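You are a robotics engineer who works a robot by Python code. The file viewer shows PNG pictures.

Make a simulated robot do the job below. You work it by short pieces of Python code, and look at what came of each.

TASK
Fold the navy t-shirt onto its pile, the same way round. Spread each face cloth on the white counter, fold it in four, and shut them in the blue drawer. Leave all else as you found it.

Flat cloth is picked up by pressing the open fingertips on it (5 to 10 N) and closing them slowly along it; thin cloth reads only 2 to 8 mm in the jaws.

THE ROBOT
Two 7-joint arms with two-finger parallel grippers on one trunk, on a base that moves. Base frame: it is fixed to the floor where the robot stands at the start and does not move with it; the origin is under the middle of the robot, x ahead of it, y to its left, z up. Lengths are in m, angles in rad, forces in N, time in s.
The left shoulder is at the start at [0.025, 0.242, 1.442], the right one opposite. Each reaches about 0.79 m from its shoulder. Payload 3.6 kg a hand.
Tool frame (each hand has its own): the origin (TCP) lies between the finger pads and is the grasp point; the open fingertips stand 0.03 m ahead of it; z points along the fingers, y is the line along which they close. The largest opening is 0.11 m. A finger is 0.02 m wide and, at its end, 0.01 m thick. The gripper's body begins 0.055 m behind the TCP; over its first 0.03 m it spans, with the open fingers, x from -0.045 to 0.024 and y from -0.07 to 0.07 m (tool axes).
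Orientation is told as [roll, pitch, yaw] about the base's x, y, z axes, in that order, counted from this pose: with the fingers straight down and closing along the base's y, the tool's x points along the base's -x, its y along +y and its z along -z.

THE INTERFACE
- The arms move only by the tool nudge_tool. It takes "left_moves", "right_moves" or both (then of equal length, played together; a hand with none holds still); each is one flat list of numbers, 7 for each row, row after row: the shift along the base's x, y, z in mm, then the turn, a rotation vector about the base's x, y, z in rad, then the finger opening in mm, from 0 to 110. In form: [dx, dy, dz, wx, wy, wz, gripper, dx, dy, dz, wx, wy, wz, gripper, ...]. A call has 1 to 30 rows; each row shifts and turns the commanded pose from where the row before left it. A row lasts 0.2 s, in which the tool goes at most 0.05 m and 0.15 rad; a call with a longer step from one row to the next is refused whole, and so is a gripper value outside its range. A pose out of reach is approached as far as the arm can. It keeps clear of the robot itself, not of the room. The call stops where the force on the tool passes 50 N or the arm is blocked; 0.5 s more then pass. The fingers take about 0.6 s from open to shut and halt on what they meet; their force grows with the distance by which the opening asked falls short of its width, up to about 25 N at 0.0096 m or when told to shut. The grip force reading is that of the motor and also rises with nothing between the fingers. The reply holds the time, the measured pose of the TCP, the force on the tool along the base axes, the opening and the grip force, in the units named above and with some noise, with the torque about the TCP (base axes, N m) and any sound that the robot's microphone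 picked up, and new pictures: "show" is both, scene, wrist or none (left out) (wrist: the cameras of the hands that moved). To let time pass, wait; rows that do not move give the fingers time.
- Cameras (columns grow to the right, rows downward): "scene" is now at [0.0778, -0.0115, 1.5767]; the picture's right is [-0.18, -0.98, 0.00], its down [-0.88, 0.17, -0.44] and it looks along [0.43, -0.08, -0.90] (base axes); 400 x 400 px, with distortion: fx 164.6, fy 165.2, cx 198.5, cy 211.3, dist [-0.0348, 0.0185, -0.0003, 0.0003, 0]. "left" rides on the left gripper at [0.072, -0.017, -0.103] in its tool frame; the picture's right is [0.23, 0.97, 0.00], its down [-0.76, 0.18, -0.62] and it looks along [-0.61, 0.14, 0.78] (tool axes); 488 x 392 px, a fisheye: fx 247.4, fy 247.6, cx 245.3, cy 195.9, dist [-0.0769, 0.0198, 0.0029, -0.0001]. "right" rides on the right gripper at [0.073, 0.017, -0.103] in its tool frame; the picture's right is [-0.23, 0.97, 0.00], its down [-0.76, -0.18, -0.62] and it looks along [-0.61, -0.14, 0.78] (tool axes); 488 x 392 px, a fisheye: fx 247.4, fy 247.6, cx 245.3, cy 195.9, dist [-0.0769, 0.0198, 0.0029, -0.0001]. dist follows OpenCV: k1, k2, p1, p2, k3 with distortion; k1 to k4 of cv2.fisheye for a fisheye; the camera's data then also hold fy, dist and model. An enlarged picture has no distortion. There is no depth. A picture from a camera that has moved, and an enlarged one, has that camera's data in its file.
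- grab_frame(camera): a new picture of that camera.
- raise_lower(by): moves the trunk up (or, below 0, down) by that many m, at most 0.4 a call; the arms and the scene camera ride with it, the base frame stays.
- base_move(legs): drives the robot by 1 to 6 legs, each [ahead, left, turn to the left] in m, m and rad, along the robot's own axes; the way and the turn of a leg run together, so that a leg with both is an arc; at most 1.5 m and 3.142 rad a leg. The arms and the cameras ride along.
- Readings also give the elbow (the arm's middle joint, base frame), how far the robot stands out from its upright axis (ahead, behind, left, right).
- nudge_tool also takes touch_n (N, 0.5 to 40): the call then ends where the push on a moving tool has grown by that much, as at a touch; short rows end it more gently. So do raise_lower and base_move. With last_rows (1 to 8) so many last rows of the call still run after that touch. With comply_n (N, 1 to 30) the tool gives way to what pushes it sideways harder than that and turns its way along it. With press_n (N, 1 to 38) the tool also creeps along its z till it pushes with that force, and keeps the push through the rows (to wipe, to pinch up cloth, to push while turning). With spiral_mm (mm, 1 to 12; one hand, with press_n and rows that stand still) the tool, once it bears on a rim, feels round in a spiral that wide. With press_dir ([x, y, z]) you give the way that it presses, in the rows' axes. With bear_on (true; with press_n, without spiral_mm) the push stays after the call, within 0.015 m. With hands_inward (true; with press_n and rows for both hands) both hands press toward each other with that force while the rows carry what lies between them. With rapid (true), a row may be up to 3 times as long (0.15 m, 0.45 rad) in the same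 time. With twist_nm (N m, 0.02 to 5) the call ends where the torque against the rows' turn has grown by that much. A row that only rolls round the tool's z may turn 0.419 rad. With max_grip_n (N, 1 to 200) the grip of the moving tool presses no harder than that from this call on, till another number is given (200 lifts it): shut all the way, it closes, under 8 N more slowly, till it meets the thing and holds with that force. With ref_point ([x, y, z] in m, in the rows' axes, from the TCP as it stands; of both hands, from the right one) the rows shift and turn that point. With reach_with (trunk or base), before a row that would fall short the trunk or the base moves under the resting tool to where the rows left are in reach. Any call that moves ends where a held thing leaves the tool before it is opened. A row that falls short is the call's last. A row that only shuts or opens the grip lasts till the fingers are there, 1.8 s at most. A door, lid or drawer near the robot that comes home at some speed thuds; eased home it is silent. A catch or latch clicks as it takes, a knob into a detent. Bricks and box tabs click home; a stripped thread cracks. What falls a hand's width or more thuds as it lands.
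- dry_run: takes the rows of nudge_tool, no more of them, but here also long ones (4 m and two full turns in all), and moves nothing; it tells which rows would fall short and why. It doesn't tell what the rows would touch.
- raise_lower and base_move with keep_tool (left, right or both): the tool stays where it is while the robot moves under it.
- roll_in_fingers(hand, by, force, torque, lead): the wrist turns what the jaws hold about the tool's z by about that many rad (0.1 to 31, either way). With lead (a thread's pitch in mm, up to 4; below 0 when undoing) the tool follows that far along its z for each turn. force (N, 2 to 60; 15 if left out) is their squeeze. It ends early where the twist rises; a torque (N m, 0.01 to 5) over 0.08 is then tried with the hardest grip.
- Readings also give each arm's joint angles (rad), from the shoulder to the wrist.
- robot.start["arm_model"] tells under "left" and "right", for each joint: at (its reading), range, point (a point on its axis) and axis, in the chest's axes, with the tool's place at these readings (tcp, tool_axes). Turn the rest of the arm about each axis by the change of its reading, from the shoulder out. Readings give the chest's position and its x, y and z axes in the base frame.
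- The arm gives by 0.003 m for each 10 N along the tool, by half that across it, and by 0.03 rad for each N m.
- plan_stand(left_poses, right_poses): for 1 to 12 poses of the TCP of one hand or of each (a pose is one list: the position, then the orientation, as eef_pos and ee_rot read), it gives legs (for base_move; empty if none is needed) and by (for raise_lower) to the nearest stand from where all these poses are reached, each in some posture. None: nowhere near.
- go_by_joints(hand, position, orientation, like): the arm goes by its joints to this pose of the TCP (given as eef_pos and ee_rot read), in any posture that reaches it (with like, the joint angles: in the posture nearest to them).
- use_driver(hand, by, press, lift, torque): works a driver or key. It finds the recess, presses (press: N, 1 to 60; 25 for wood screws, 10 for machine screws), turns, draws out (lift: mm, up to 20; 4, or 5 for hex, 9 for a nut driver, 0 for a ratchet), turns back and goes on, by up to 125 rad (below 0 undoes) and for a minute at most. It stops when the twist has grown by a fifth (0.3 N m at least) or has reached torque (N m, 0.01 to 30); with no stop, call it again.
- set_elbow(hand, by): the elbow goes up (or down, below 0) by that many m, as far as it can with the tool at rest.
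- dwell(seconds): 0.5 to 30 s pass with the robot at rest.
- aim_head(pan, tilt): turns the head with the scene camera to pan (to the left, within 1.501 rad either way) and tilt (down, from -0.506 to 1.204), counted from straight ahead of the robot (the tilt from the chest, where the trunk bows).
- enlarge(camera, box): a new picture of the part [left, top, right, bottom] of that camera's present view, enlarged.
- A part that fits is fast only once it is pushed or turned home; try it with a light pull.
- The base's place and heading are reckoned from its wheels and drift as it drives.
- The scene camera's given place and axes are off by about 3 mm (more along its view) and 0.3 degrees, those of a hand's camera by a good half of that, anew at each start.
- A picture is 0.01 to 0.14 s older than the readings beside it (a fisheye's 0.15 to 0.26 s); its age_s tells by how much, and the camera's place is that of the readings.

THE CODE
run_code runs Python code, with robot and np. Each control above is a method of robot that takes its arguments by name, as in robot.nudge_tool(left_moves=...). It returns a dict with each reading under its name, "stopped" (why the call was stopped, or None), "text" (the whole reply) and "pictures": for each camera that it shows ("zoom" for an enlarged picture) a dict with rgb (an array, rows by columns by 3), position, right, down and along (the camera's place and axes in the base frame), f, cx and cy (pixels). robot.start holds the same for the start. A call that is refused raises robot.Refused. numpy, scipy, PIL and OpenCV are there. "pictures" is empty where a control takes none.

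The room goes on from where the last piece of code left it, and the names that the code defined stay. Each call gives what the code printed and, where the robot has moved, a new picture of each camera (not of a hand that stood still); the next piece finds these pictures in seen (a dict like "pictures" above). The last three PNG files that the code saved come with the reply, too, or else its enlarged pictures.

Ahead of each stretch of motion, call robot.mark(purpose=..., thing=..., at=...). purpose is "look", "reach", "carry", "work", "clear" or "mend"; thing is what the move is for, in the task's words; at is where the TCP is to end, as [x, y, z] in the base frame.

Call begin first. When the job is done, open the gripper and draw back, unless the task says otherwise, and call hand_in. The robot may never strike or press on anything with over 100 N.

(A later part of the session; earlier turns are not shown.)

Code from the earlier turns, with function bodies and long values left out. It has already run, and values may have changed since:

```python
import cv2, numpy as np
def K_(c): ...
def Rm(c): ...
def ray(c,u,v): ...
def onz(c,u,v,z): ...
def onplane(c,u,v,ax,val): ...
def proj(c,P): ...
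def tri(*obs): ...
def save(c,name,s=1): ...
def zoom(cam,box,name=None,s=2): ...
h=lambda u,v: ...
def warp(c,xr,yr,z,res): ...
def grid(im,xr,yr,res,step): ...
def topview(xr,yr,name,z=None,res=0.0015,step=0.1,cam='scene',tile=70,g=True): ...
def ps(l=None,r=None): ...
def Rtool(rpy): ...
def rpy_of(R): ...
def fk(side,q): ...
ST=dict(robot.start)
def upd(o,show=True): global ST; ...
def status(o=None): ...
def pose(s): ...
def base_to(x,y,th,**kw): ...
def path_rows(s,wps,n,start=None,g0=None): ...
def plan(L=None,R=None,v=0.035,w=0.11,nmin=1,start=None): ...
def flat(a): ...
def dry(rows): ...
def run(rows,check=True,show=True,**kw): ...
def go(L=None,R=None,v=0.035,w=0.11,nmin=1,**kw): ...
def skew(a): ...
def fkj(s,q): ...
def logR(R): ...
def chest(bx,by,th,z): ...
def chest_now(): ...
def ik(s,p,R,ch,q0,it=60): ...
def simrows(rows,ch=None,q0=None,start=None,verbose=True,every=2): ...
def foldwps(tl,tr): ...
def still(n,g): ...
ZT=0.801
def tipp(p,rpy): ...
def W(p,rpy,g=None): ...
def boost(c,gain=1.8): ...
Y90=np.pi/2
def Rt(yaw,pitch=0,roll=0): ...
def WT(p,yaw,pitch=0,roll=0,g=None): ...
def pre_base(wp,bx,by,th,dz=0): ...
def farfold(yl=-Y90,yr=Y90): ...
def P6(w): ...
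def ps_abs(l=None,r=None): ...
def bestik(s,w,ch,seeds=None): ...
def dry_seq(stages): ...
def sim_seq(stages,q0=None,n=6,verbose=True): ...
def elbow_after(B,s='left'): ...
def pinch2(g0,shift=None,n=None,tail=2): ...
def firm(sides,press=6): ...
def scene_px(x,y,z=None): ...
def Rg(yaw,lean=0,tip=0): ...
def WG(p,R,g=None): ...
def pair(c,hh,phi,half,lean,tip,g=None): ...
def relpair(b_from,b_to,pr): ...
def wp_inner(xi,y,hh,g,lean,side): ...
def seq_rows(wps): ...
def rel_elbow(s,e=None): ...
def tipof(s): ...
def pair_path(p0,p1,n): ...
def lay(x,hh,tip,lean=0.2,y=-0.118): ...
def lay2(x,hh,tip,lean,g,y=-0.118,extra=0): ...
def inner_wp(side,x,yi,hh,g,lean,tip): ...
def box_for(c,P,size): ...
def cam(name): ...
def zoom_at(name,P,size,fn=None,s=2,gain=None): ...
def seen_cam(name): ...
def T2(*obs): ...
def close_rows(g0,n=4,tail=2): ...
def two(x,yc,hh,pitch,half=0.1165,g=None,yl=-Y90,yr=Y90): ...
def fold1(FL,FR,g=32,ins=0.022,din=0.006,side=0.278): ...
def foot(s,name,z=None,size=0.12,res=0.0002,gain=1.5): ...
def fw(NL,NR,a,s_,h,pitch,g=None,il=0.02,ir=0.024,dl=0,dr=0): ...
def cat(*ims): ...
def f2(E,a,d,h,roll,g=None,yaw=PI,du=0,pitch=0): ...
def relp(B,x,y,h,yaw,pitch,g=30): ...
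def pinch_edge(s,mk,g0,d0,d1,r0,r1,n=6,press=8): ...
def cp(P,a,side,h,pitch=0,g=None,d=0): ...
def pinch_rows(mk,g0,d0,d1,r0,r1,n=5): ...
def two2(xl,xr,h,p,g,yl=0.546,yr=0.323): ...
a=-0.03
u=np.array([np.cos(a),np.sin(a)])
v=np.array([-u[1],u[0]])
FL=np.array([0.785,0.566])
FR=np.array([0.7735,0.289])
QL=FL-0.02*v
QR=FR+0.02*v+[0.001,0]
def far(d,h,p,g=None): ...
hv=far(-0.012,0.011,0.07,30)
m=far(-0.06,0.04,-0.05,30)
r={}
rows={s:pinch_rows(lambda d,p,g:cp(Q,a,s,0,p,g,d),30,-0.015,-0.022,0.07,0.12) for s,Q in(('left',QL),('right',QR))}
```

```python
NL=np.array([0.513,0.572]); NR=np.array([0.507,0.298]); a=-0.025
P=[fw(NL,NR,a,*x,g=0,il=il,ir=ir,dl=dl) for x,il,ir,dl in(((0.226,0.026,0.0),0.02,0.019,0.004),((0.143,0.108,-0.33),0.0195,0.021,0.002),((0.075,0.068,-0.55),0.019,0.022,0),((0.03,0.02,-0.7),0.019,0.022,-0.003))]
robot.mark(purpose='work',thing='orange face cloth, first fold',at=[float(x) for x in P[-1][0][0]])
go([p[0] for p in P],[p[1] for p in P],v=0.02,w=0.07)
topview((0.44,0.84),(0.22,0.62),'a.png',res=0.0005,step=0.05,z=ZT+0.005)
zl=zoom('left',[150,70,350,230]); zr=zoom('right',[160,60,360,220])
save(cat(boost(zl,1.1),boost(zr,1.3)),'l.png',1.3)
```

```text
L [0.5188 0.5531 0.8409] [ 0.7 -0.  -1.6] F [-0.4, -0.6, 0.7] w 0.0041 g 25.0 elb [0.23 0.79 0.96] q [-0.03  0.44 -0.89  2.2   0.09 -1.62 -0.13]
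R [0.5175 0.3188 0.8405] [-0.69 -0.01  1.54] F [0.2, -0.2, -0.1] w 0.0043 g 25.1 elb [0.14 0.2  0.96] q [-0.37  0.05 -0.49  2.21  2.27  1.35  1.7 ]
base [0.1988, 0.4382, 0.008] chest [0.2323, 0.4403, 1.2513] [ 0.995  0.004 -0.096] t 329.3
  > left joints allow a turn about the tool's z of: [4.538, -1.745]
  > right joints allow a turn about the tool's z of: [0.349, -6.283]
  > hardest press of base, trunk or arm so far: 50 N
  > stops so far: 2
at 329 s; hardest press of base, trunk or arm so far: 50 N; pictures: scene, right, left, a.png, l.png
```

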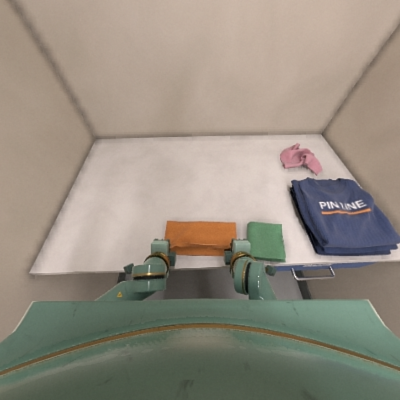

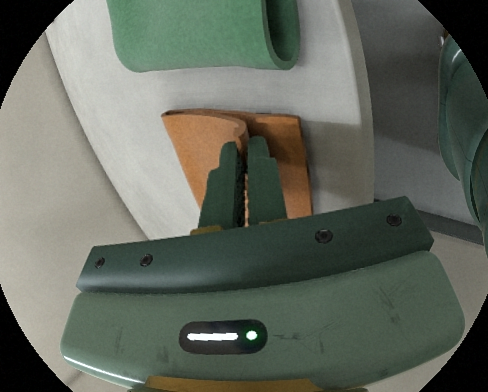

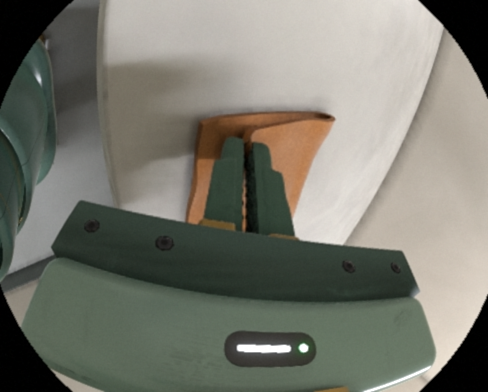

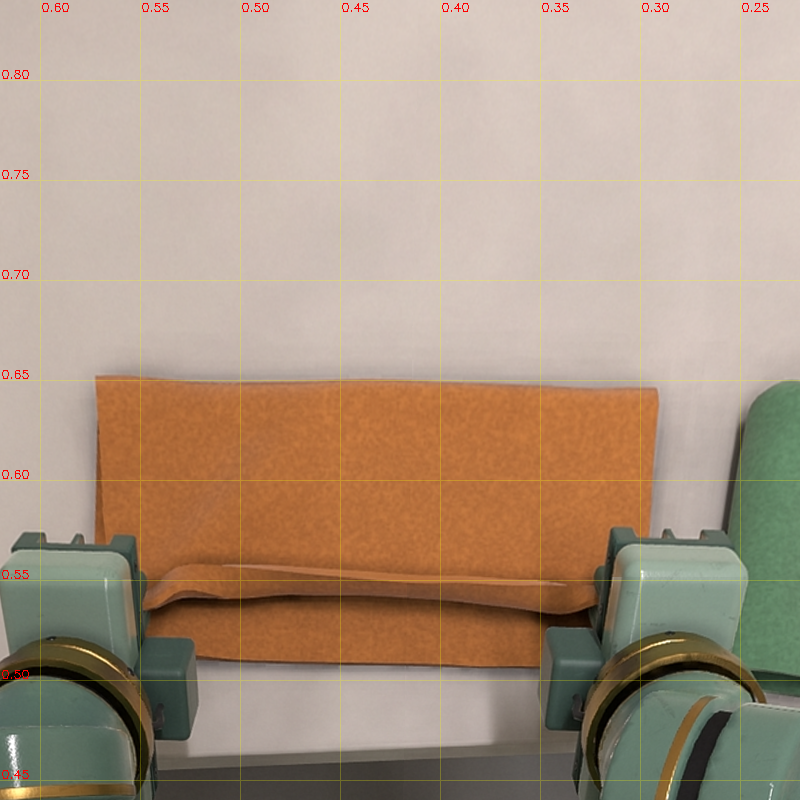

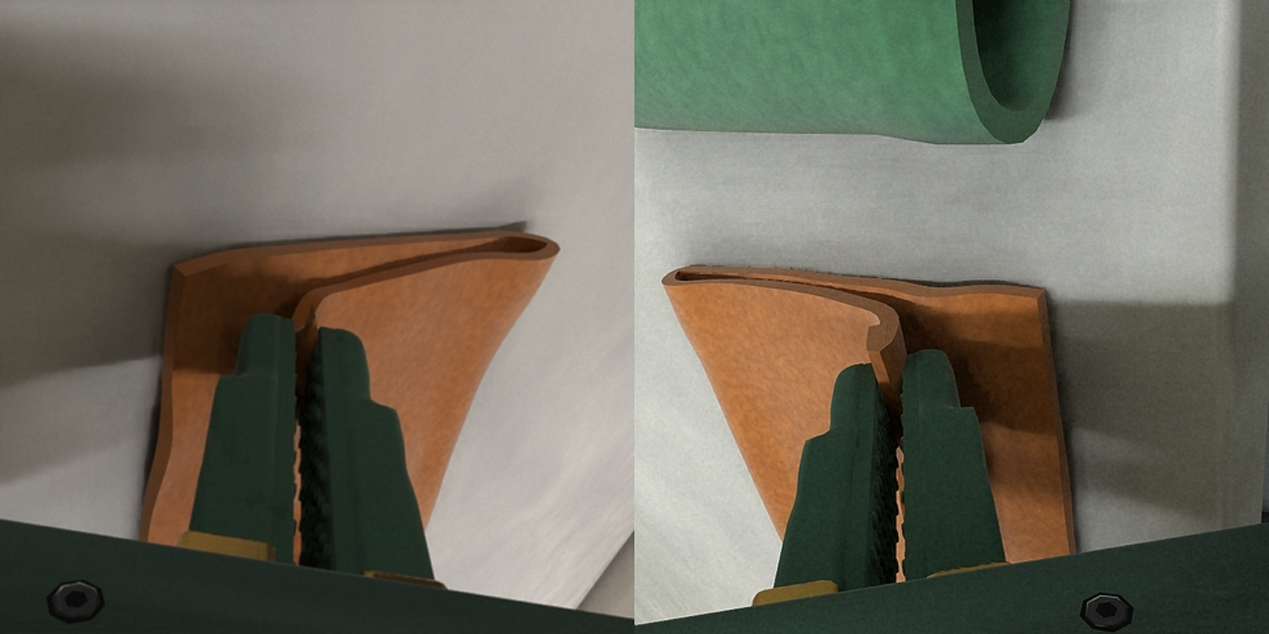

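```python
def release(P,g1=15,v=0.013,w=0.065):
    """P: list of (left,right) waypoints (None for a hand at rest); first open to g1 on the spot"""
    L=[p[0] for p in P] if P[0][0] is not None else None; R=[p[1] for p in P] if P[0][1] is not None else None
    rows=plan(L,R,v=v,w=w); rows={s:np.r_[still(2,g1),r_] for s,r_ in rows.items()}
    for s in rows: rows[s][:,6]=np.maximum(rows[s][:,6],g1)
    return rows
P=[fw(NL,NR,a,*x,g=g,il=0.019,ir=0.022) for x,g in(((0.024,0.021,-0.7),16),((0.004,0.023,-0.66),20),((-0.008,0.035,-0.56),22),((-0.005,0.06,-0.42),24))]
rows=release(P); print(dry(rows))
robot.mark(purpose='clear',thing='orange face cloth',at=[float(x) for x in P[-1][0][0]])
run(rows)
topview((0.44,0.84),(0.22,0.62),'a.png',res=0.0005,step=0.05,z=ZT+0.005)
for s in('left','right'):
    c=robot.grab_frame(camera=s)['pictures'][s]; save(boost(c,1.1),s[0]+'.png',1.64)
```

```text
every row is in reach
L [0.4959 0.5538 0.8886] [ 0.42  0.   -1.59] F [-0.6, -0.2, 0.3] w 0.0243 g 0.0 elb [0.21 0.72 0.94] q [-0.1   0.18 -0.65  2.37  0.54 -2.2  -0.22]
R [0.49   0.3204 0.8889] [-0.42 -0.    1.55] F [-0.2, -0.3, -0.3] w 0.0224 g 0.0 elb [0.17 0.2  0.95] q [-0.24  0.03 -0.54  2.39  2.08  2.1   1.26]
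base [0.1987, 0.4382, 0.008] chest [0.232, 0.4405, 1.2514] [ 0.995  0.004 -0.096] t 336.3
  > left joints allow a turn about the tool's z of: [4.363, -0.698]
  > right joints allow a turn about the tool's z of: [0.0, -5.76]
  > hardest press of base, trunk or arm so far: 50 N
  > stops so far: 2
at 336 s; hardest press of base, trunk or arm so far: 50 N; pictures: scene, right, left, a.png, l.png, r.png
```

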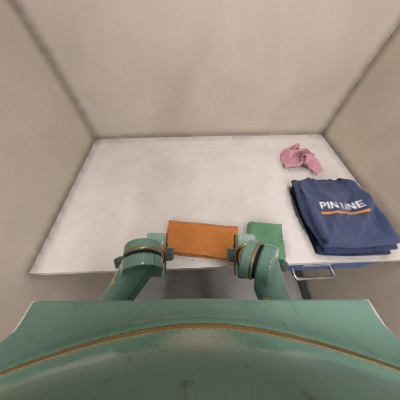

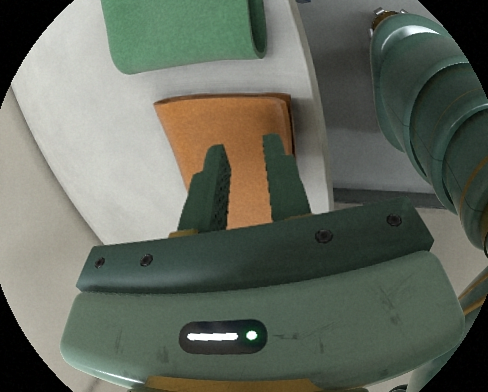

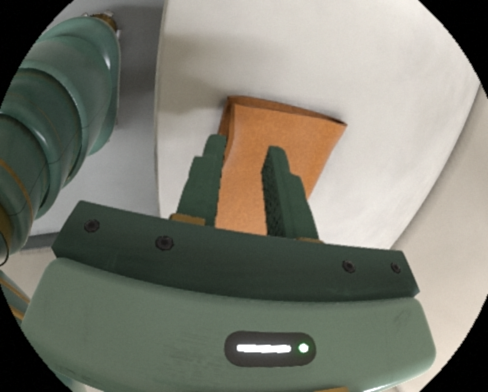

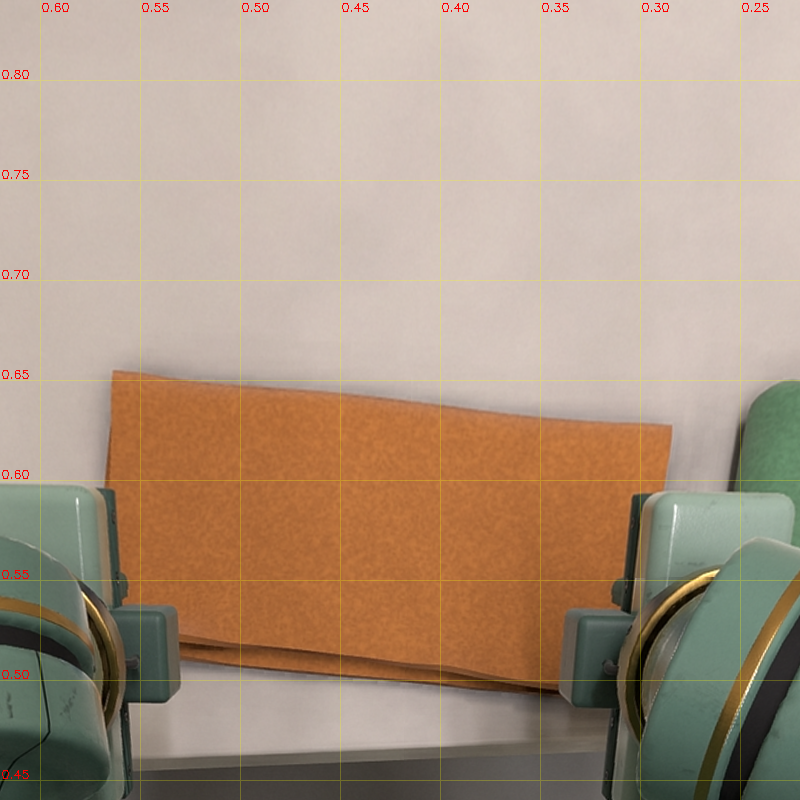

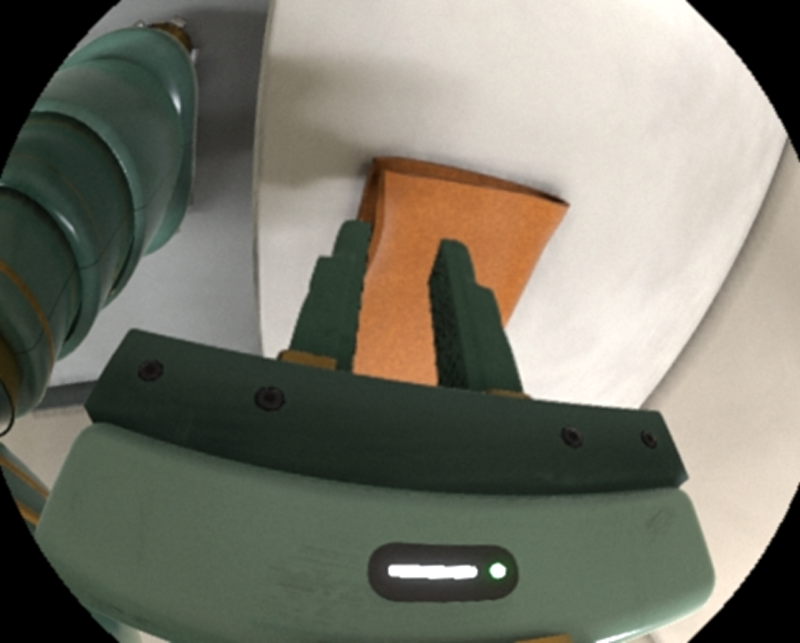

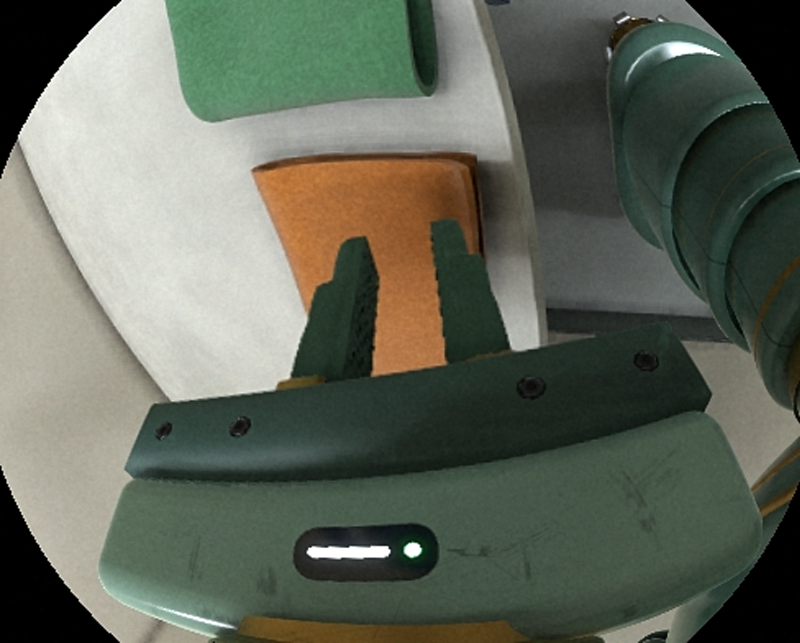

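```python
E=np.array([0.58,0.568]); a=-0.085
for B in[(0.16,0.58,0.1,1.251),(0.15,0.56,0.15,1.251),(0.14,0.58,0.08,1.251),(0.13,0.56,0.15,1.251),(0.16,0.61,0.0,1.251)]:
    Lp=relp(B,0.31,0.115,0.06,-Y90,-0.42)
    st=[(B,Lp,f2(E,a,-0.04,0.04,-0.05,yaw=2.8)),(B,Lp,f2(E,a,-0.015,0.003,-0.13)),(B,Lp,f2(E,a,-0.03,0.003,-0.21)),(B,Lp,f2(E,a,-0.13,0.105,0.33)),(B,Lp,f2(E,a,-0.245,0.025,0.63)),(B,Lp,f2(E,a,-0.28,0.05,0.48)),(B,Lp,f2(E,a,-0.28,0.08,0.25))]
    print(B,dry_seq(st)[:300].replace('\n',' '),elbow_after(B))
    if B[1]==0.58: _=sim_seq([(b,None,r_) for b,l_,r_ in st])
```

```text
(0.16, 0.58, 0.1, 1.251) every row is in reach [0.1492 0.862  0.9411]
r 0 err 0.000 q [ 0.54  0.15 -0.71  1.73  2.43  2.65  0.2 ] elb [0.39 0.33 0.98] rel elb [ 0.2  -0.27 -0.25] rel wr [ 0.39 -0.08 -0.15]
r 1 err 0.000 q [ 0.57  0.07 -0.8   1.52  2.49  2.47  0.02] elb [0.4  0.36 0.98] rel elb [ 0.21 -0.24 -0.25] rel wr [ 0.41 -0.04 -0.19]
r 2 err 0.000 q [ 0.62  0.1  -0.87  1.51  2.47  2.55  0.  ] elb [0.41 0.35 0.99] rel elb [ 0.22 -0.25 -0.24] rel wr [ 0.41 -0.04 -0.19]
r 3 err 0.000 q [ 0.32  0.35 -0.21  2.09  2.83  2.62 -0.32] elb [0.34 0.25 0.97] rel elb [ 0.14 -0.34 -0.27] rel wr [ 0.36 -0.25 -0.1 ]
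r 4 err 0.000 q [ 0.15  0.13  0.48  1.78  2.83  2.61 -1.1 ] elb [0.28 0.3  0.94] rel elb [ 0.09 -0.3  -0.3 ] rel wr [ 0.34 -0.42 -0.22]
r 5 err 0.000 q [ 0.13  0.27  0.41  1.87  2.78  2.69 -1.05] elb [0.28 0.26 0.95] rel elb [ 0.08 -0.33 -0.29] rel wr [ 0.33 -0.43 -0.17]
r 6 err 0.000 q [ 0.14  0.42  0.2   2.03  2.64  2.81 -0.91] elb [0.29 0.22 0.97] rel elb [ 0.09 -0.37 -0.28] rel wr [ 0.33 -0.38 -0.13]
(0.15, 0.56, 0.15, 1.251) every row is in reach [0.1252 0.8411 0.9411]
(0.14, 0.58, 0.08, 1.251) every row is in reach [0.1349 0.8622 0.9411]
r 0 err 0.000 q [ 0.59  0.11 -0.69  1.63  2.46  2.59  0.18] elb [0.38 0.34 0.98] rel elb [ 0.21 -0.26 -0.25] rel wr [ 0.42 -0.08 -0.15]
r 1 err 0.000 q [ 0.62  0.02 -0.77  1.42  2.52  2.41  0.  ] elb [0.38 0.37 0.99] rel elb [ 0.22 -0.23 -0.24] rel wr [ 0.43 -0.03 -0.19]
r 2 err 0.000 q [ 0.65  0.05 -0.84  1.4   2.49  2.48 -0.01] elb [0.39 0.36 0.99] rel elb [ 0.23 -0.23 -0.24] rel wr [ 0.43 -0.03 -0.19]
r 3 err 0.000 q [ 0.39  0.32 -0.23  1.99  2.83  2.6  -0.34] elb [0.33 0.26 0.97] rel elb [ 0.16 -0.33 -0.26] rel wr [ 0.38 -0.25 -0.1 ]
r 4 err 0.000 q [ 0.22  0.14  0.44  1.69  2.83  2.58 -1.08] elb [0.28 0.29 0.95] rel elb [ 0.11 -0.3  -0.29] rel wr [ 0.36 -0.42 -0.21]
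r 5 err 0.000 q [ 0.21  0.27  0.36  1.79  2.78  2.66 -1.04] elb [0.28 0.26 0.96] rel elb [ 0.11 -0.33 -0.29] rel wr [ 0.36 -0.42 -0.17]
r 6 err 0.000 q [ 0.23  0.41  0.15  1.94  2.64  2.78 -0.9 ] elb [0.29 0.22 0.97] rel elb [ 0.11 -0.37 -0.27] rel wr [ 0.36 -0.38 -0.12]
(0.13, 0.56, 0.15, 1.251) every row is in reach [0.1052 0.8411 0.9411]
(0.16, 0.61, 0.0, 1.251) every row is in reach [0.1775 0.8917 0.9411]
at 336 s; hardest press of base, trunk or arm so far: 50 N; pictures: scene
```

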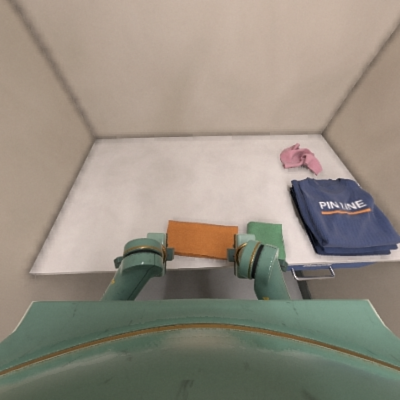

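```python
robot.mark(purpose='reach',thing='orange face cloth, left end',at=[0.578,0.555,0.84])
base_to(0.14,0.567,0.12)
topview((0.44,0.84),(0.22,0.62),'a.png',res=0.0005,step=0.05,z=ZT+0.005)
```

```text
L [0.4225 0.7134 0.8884] [ 0.42  0.   -1.47] F [-0.4, -0.5, 0.4] w 0.0243 g 0.0 elb [0.12 0.85 0.94] q [-0.1   0.18 -0.66  2.37  0.54 -2.2  -0.22]
R [0.4434 0.4808 0.8883] [-0.42  0.    1.66] F [-0.3, -0.1, -0.6] w 0.0224 g 0.0 elb [0.14 0.33 0.95] q [-0.24  0.03 -0.54  2.39  2.08  2.1   1.26]
base [0.1384, 0.5693, 0.122] chest [0.1735, 0.5708, 1.2515] [ 0.988  0.118 -0.096] t 338.0
  > hardest press of base, trunk or arm so far: 50 N
  > stops so far: 2
at 338 s; hardest press of base, trunk or arm so far: 50 N; pictures: scene, right, left, a.png
```

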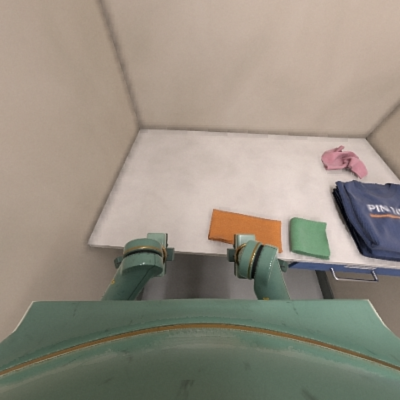

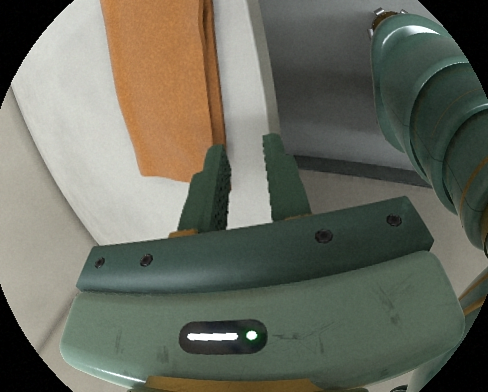

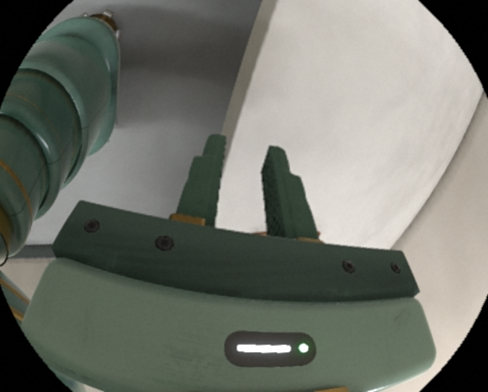

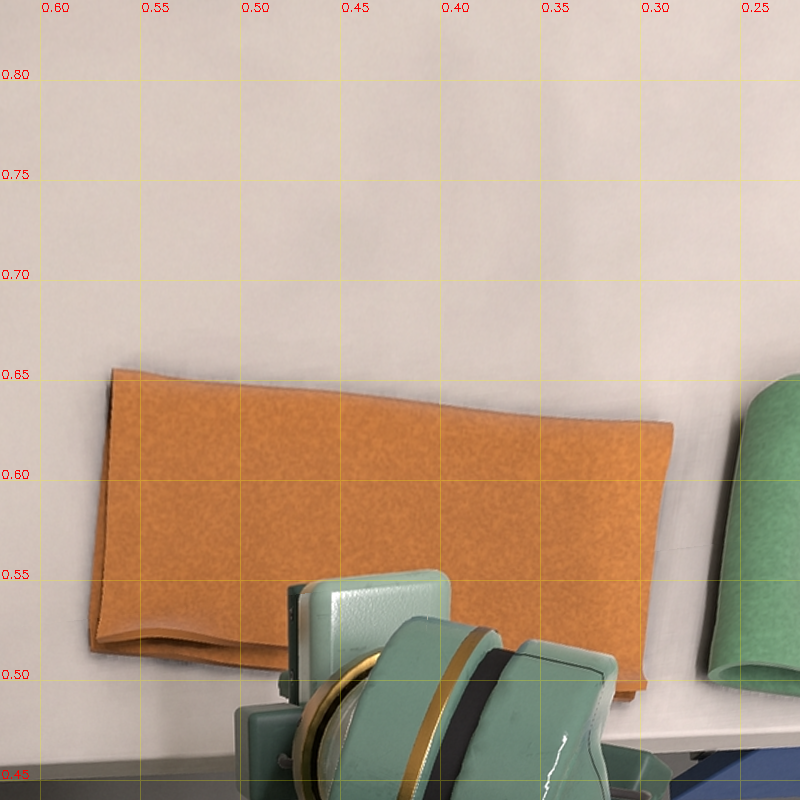

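```python
E=np.array([0.579,0.5715]); a=-0.087
u=np.array([np.cos(a),np.sin(a)]); v=np.array([-u[1],u[0]])
go(None,[f2(E,a,-0.025,0.04,-0.08,g=38,yaw=2.9,du=-0.015),f2(E,a,-0.016,0.011,-0.125,g=38)],v=0.035,w=0.13)
save(foot('right',None,z=ZT+0.003,gain=1.2),'a.png')
print(rel_elbow('right'))
```

```text
L [0.4223 0.7143 0.8883] [ 0.42  0.   -1.47] F [-0.5, -0.2, 0.5] w 0.0243 g 0.1 elb [0.12 0.85 0.94] q [-0.1   0.18 -0.66  2.37  0.54 -2.19 -0.22]
R [0.5775 0.5608 0.8419] [ 0.13 -0.    3.06] F [-0.1, -0.2, -0.2] w 0.0383 g 0.1 elb [0.39 0.37 0.99] q [ 0.61  0.01 -0.75  1.44  2.46  2.47 -0.02]
base [0.1384, 0.5694, 0.122] chest [0.1732, 0.5718, 1.2517] [ 0.988  0.118 -0.096] t 341.0
  > right joints allow a turn about the tool's z of: [1.396, -3.316]
  > hardest press of base, trunk or arm so far: 50 N
  > stops so far: 2
[ 0.2158 -0.226  -0.2443]
at 341 s; hardest press of base, trunk or arm so far: 50 N; pictures: scene, right, a.png
```

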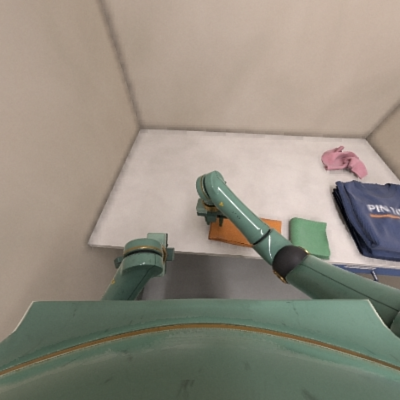

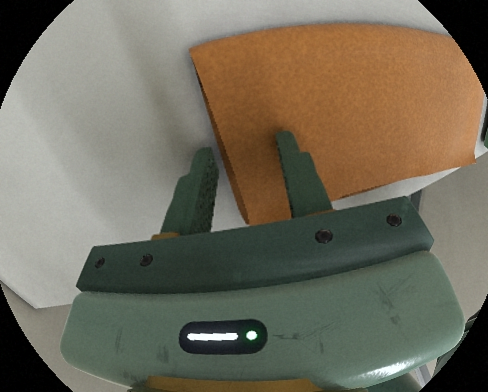

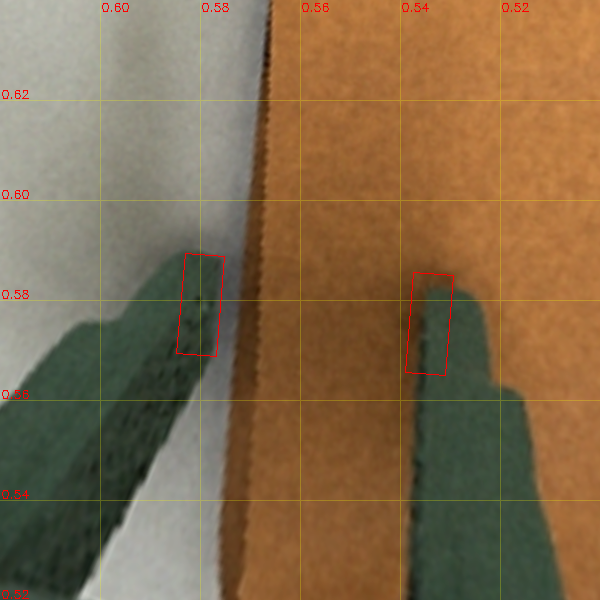

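```python
robot.mark(purpose='work',thing='orange face cloth, pinch left end',at=[0.576,0.548,0.833])
a_=still(6,38); a_[0,:2]=-0.5*v; a_[0,2]=-4
run({'right':a_},check=False,press_n=8,show=False)
print(ST['right_force'],ST['right_wrist_torque'],tipof('right')[2]-ZT)
pinch_edge('right',lambda d,r_,g:f2(E,a,d,0,r_,g),37,-0.016,-0.030,-0.125,-0.205)
save(boost(zoom('right',[160,70,340,250]),1.4),'a.png',1.64)
topview((0.44,0.84),(0.22,0.62),'b.png',res=0.0005,step=0.05,z=ZT+0.005)
```

```text
[0.6, -0.3, 8.4] [0.12, 0.0, 0.02] 0.00222304277454477
L [0.4219 0.7146 0.8884] [ 0.42  0.   -1.47] F [-0.4, -0.2, 0.5] w 0.0243 g 0.1 elb [0.12 0.85 0.94] q [-0.1   0.18 -0.66  2.37  0.54 -2.2  -0.22]
R [0.5764 0.5485 0.8319] [0.2  0.   3.06] F [0.2, 1.5, 8.2] w 0.0116 g 24.6 elb [0.39 0.37 0.99] q [ 0.62  0.03 -0.79  1.41  2.42  2.5  -0.03]
base [0.1384, 0.5694, 0.122] chest [0.1728, 0.5721, 1.2517] [ 0.988  0.118 -0.095] t 344.3
  > right joints allow a turn about the tool's z of: [1.396, -3.316]
  > hardest press of base, trunk or arm so far: 50 N
  > stops so far: 2
at 344 s; hardest press of base, trunk or arm so far: 50 N; pictures: scene, right, a.png, b.png
```

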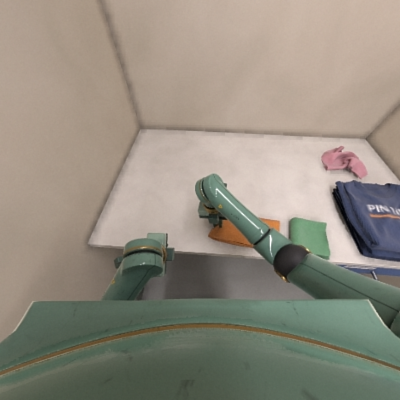

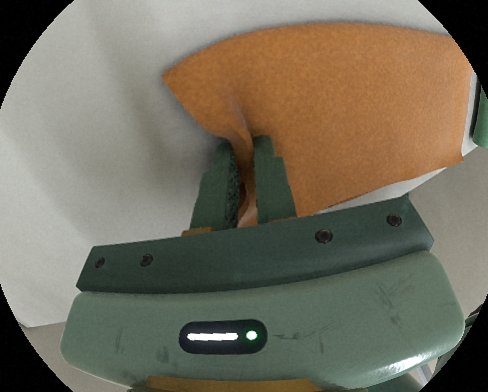

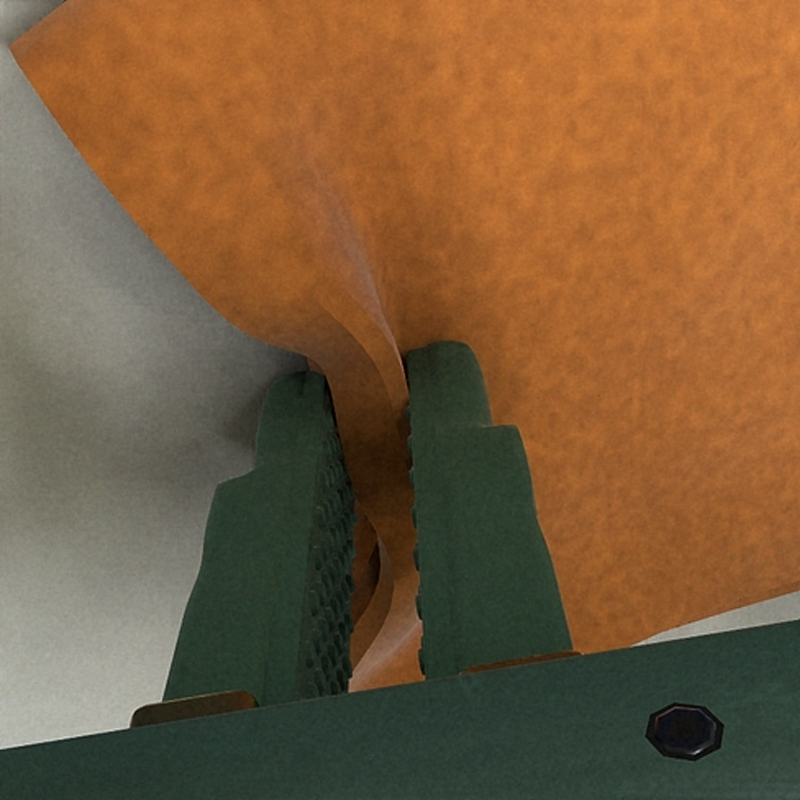

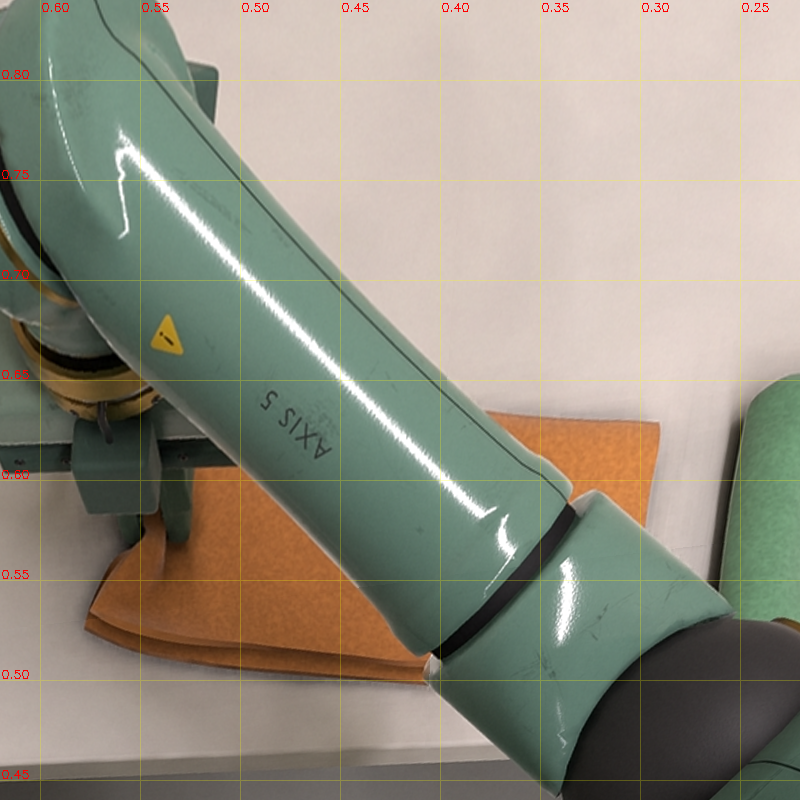

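```python
P=[f2(E,a,-0.05,0.027,-0.08,0),f2(E,a,-0.124,0.105,0.3,0),f2(E,a,-0.19,0.07,0.52,0,du=0.001),f2(E,a,-0.232,0.027,0.64,0,du=0.002)]
rows=plan(None,P,v=0.02,w=0.07); print(len(rows['right']),dry(rows))
robot.mark(purpose='work',thing='orange face cloth, second fold',at=[float(x) for x in P[-1][0]])
run(rows)
topview((0.44,0.74),(0.2,0.5),'a.png',res=0.0005,step=0.05,z=ZT+0.005)
c=robot.grab_frame(camera='right')['pictures']['right']; save(boost(c,1.2),'r.png',1.64)
```

```text
15 every row is in reach
L [0.4222 0.7144 0.8882] [ 0.42  0.   -1.47] F [-0.3, -0.1, 0.6] w 0.0243 g 0.0 elb [0.12 0.85 0.94] q [-0.1   0.18 -0.66  2.37  0.54 -2.2  -0.22]
R [0.5587 0.3203 0.8483] [-0.64 -0.    3.05] F [-0.4, -0.1, -0.5] w 0.0111 g 24.2 elb [0.28 0.31 0.94] q [ 0.2   0.07  0.48  1.74  2.77  2.6  -1.09]
base [0.1384, 0.5694, 0.122] chest [0.1733, 0.5717, 1.2515] [ 0.988  0.118 -0.096] t 347.7
  > right joints allow a turn about the tool's z of: [4.363, -1.92]
  > hardest press of base, trunk or arm so far: 50 N
  > stops so far: 2
at 348 s; hardest press of base, trunk or arm so far: 50 N; pictures: scene, right, a.png, r.png
```

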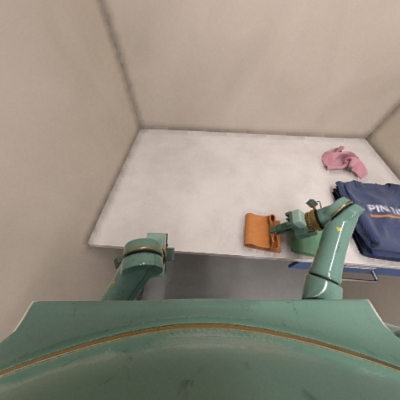

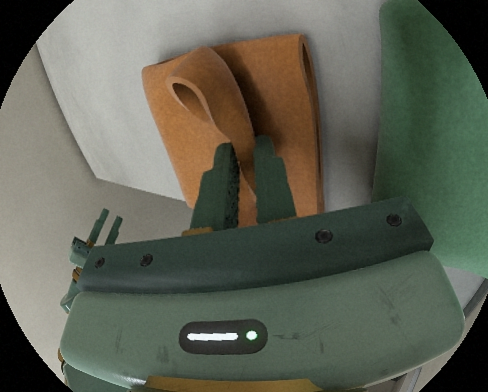

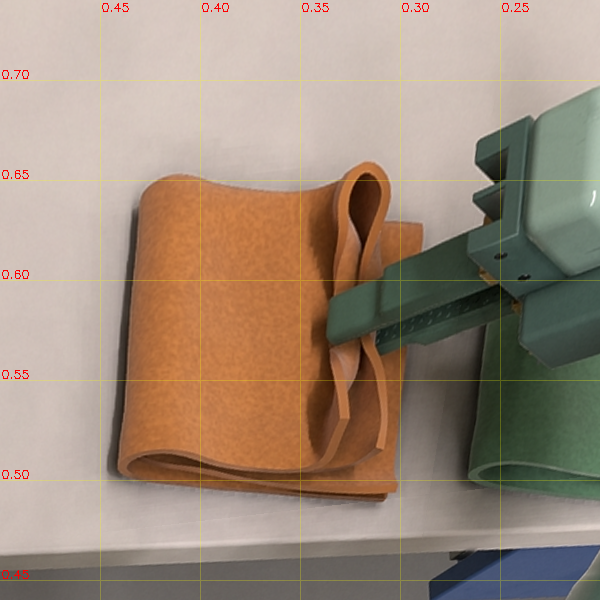

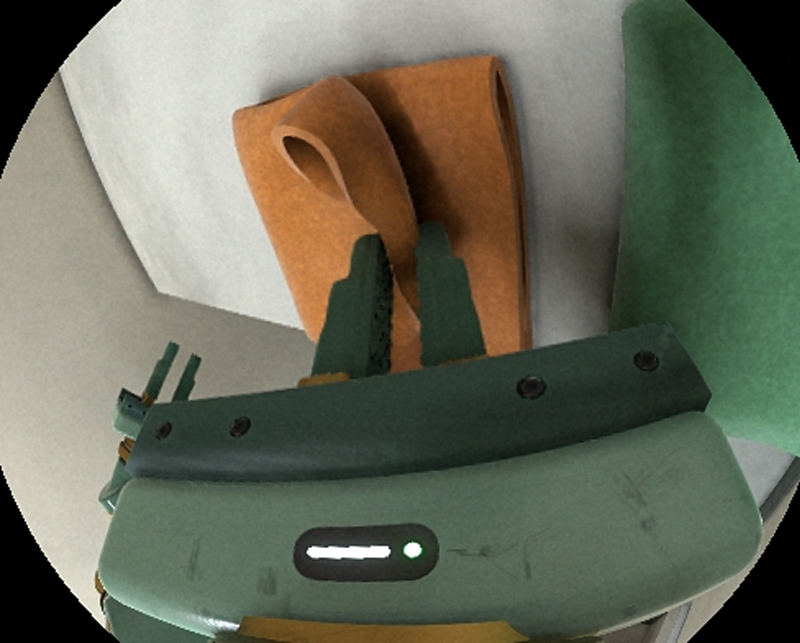

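```python
P=[f2(E,a,-0.24,0.028,0.64,22,du=0.002),f2(E,a,-0.257,0.031,0.6,26,du=0.002),f2(E,a,-0.274,0.046,0.48,28,du=0.002),f2(E,a,-0.277,0.085,0.25,30,du=0.002)]
rows=release([(None,p) for p in P],g1=21,v=0.014,w=0.07)
rows['right']=np.r_[np.array([[*(-5*v),0,0,0,0,0]]),rows['right']]; rows['right'][3,:2]+=5*v
print(np.round(rows['right'],2))
robot.mark(purpose='clear',thing='orange face cloth',at=[float(x) for x in P[-1][0]])
run(rows)
topview((0.44,0.74),(0.05,0.5),'a.png',res=0.0005,step=0.05,z=ZT+0.008)
c=robot.grab_frame(camera='right')['pictures']['right']; save(boost(c,1.2),'r.png',1.64)
```

```text
[[ -0.43  -4.98   0.     0.     0.     0.     0.  ]
 [  0.     0.     0.     0.     0.     0.    21.  ]
 [  0.     0.     0.     0.     0.     0.    21.  ]
 [  0.31  -1.14   4.85  -0.    -0.     0.    22.06]
 [ -1.35 -15.36   3.44  -0.04   0.     0.    25.87]
 [ -1.   -11.51   9.76  -0.08   0.01  -0.    27.26]
 [ -0.24  -2.74  12.68  -0.08   0.01  -0.    28.3 ]
 [  0.03   0.39  13.39  -0.08   0.01   0.    28.98]
 [  0.14   1.55  14.74  -0.08   0.01   0.    29.66]
 [  0.13   1.47   7.9   -0.04   0.     0.    30.  ]]
L [0.4223 0.7143 0.8883] [ 0.42  0.   -1.47] F [-0.3, -0.2, 0.6] w 0.0243 g 0.1 elb [0.12 0.85 0.94] q [-0.1   0.18 -0.66  2.37  0.54 -2.2  -0.22]
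R [0.5569 0.288  0.916 ] [-0.24  0.    3.06] F [-0.2, -0.4, -0.4] w 0.0292 g 0.0 elb [0.3  0.22 0.97] q [ 0.2   0.4   0.16  2.    2.58  2.84 -0.91]
base [0.1384, 0.5694, 0.122] chest [0.1733, 0.5717, 1.2515] [ 0.988  0.118 -0.096] t 350.5
  > right joints allow a turn about the tool's z of: [3.84, -2.269]
  > hardest press of base, trunk or arm so far: 50 N
  > stops so far: 2
at 351 s; hardest press of base, trunk or arm so far: 50 N; pictures: scene, right, a.png, r.png
```

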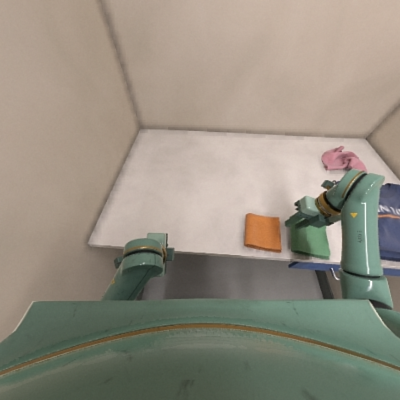

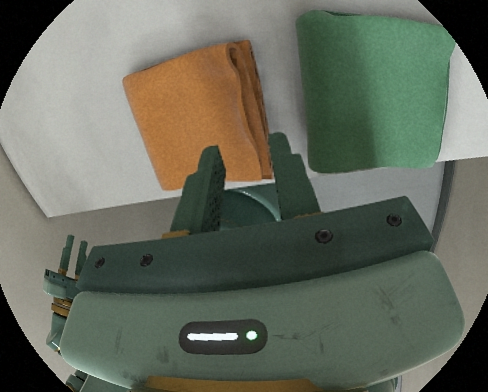

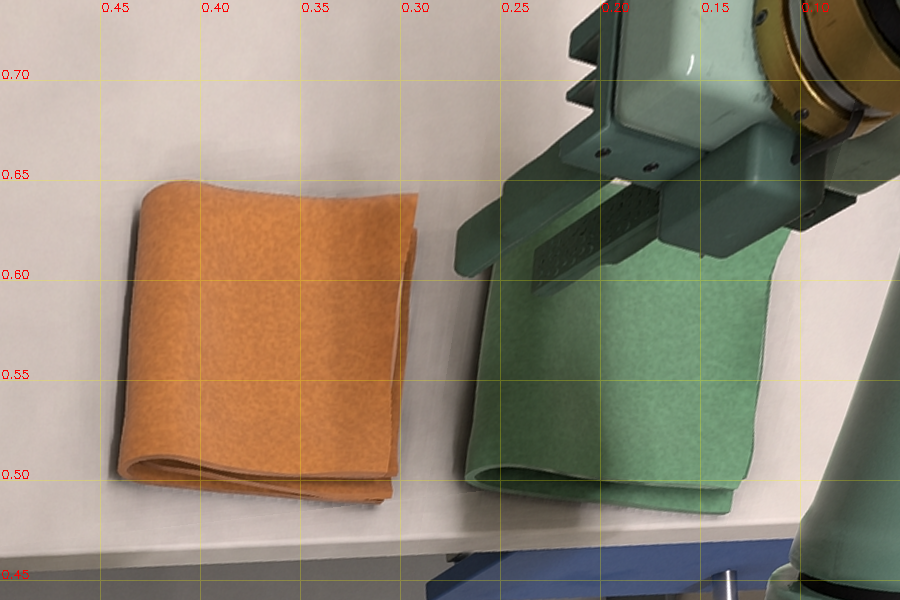

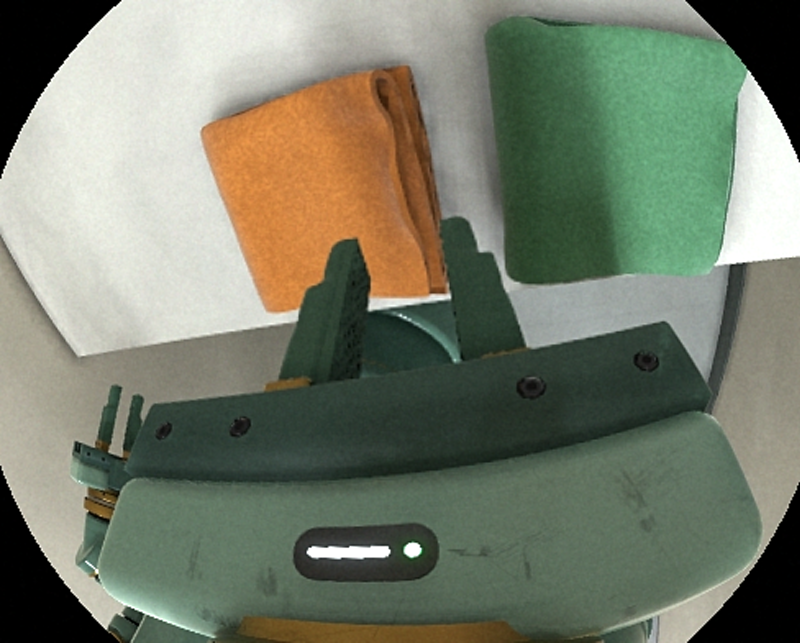

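```python
B=(0.31,0.185,-0.03,1.18); dz=B[3]-ST['chest position'][2]
hr=cp((0.895,-0.135),-0.9,'right',0.075,-0.1,g=26)
hl=relp(B,0.47,0.16,0.14,-Y90,-0.5,g=40)
pl=pre_base(hl,*B[:3],dz); pr=pre_base(hr,*B[:3],dz)
rows=plan([pl],[pr],v=0.04,w=0.14); print(len(rows['left']),dry(rows),pl[0],pr[0])
res=simrows(rows,every=5)
for aa,pp in((-1.2,-0.09),(-0.25,-0.09)):
    print(dry_seq([(B,hl,hr),(B,hl,cp((0.932,-0.158),aa,'right',0,pp))]))
_=sim_seq([(B,None,hr),(B,None,cp((0.932,-0.158),-1.2,'right',0,-0.09))],q0={'right':res['right']['q']})
```

```text
17 left hand would fall short: row 14, 15, 16, 17 (row 14: the arm would meet the robot's body; short by 0.006 m and 0.0 rad; another posture of the arm reaches the last pose; with reach_with the robot looks for a place from which the rows are in reach) [0.5712 0.7837 1.0388] [0.7629 0.3437 0.9774]
l 0 [0.43 0.72 0.89] err 0.000 q [-0.09  0.17 -0.64  2.37  0.56 -2.21 -0.23] elb [0.13 0.85 0.94]
l 5 [0.47 0.74 0.94] err 0.000 q [ 0.04  0.01 -0.47  2.37  0.73 -2.45 -0.29] elb [0.17 0.81 0.94]
l 10 [0.52 0.76 0.99] err 0.000 q [ 0.21 -0.16 -0.29  2.32  0.85 -2.67 -0.34] elb [0.23 0.76 0.95]
l 15 [0.57 0.78 1.03] err 0.000 q [ 0.42 -0.3  -0.13  2.22  0.91 -2.83 -0.39] elb [0.3  0.73 0.98]
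l 16 [0.57 0.78 1.04] err 0.000 q [ 0.44 -0.31 -0.11  2.21  0.9  -2.83 -0.41] elb [0.3  0.73 0.98]
r 0 [0.56 0.29 0.92] err 0.000 q [ 0.22  0.39  0.15  1.99  2.57  2.83 -0.84] elb [0.3  0.22 0.97]
r 5 [0.63 0.31 0.94] err 0.000 q [ 0.43  0.28  0.1   1.85  2.32  2.83 -0.23] elb [0.36 0.26 0.98]
r 10 [0.69 0.32 0.96] err 0.000 q [0.66 0.08 0.13 1.62 1.97 2.79 0.32] elb [0.41 0.33 1.  ]
r 15 [0.76 0.34 0.98] err 0.000 q [ 0.95 -0.08  0.27  1.21  1.83  2.5   1.12] elb [0.47 0.38 1.07]
r 16 [0.76 0.34 0.98] err 0.000 q [ 0.98 -0.08  0.28  1.15  1.83  2.46  1.22] elb [0.48 0.38 1.07]
every row is in reach
every row is in reach
r 0 err 0.000 q [ 0.97 -0.07  0.25  1.28  1.75  2.6   1.1 ] elb [ 0.62 -0.05  0.99] rel elb [ 0.29 -0.23 -0.15] rel wr [ 0.53 -0.29 -0.  ]
r 1 err 0.000 q [ 1.11 -0.04  0.44  0.77  2.05  1.97  1.82] elb [ 0.64 -0.07  1.02] rel elb [ 0.31 -0.24 -0.11] rel wr [ 0.59 -0.31 -0.07]
at 351 s; hardest press of base, trunk or arm so far: 50 N; pictures: scene
```

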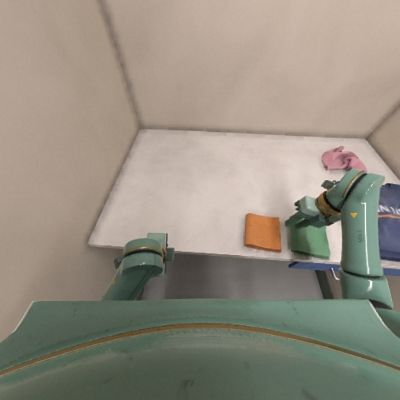

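```python
robot.mark(purpose='reach',thing='pink face cloth, free corner',at=[0.93,-0.158,0.84])
go(None,[pr],v=0.042,w=0.145,show=False)
base_to(*B[:3])
Bn=(*ST['robot x, y, heading'],0)
hl=relp(Bn,0.47,0.19,0.12+0.071,-Y90,-0.8,g=40)
rows=plan([hl],None,v=0.042,w=0.13); print(dry(rows))
run(rows,show=False)
upd(robot.raise_lower(by=B[3]-ST['chest position'][2]))
topview((0.86,1.18),(-0.28,0.08),'a.png',res=0.0004,step=0.02,z=ZT+0.003)
for s in('left','right'):
    c=robot.grab_frame(camera=s)['pictures'][s]; save(boost(c,1.1),s[0]+'.png',1.64)
```

```text
L [0.6101 0.288  0.8883] [ 0.42  0.   -1.61] F [-0.4, 0.0, 0.6] w 0.0243 g 0.1 elb [0.33 0.46 0.94] q [-0.1   0.18 -0.66  2.36  0.54 -2.19 -0.22]
R [ 0.8973 -0.124   0.9774] [-0.1  -0.    0.69] F [-0.5, -0.2, -0.2] w 0.0262 g 0.1 elb [ 0.62 -0.05  1.07] q [ 0.97 -0.08  0.26  1.16  1.85  2.47  1.22]
base [0.309, 0.1801, -0.014] chest [0.3437, 0.1807, 1.2521] [ 0.995 -0.017 -0.095] t 357.0
  > hardest press of base, trunk or arm so far: 50 N
  > stops so far: 2
every row is in reach
L [0.7604 0.364  0.9421] [ 0.8   0.   -1.58] F [-0.5, -0.3, 0.7] w 0.0386 g 0.0 elb [0.45 0.5  0.88] q [ 0.28  0.29 -0.37  2.44  0.7  -2.11 -0.38]
R [ 0.8974 -0.1251  0.906 ] [-0.1  -0.01  0.69] F [-0.2, 0.3, 0.1] w 0.0262 g 0.0 elb [0.64 0.02 1.01] q [ 1.08 -0.32  0.65  1.31  1.52  2.31  1.05]
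base [0.309, 0.18, -0.014] chest [0.3646, 0.1793, 1.1803] [ 0.988 -0.017 -0.153] t 360.3
  > hardest press of base, trunk or arm so far: 50 N
  > stops so far: 2
at 360 s; hardest press of base, trunk or arm so far: 50 N; pictures: scene, right, left, a.png, l.png, r.png
```

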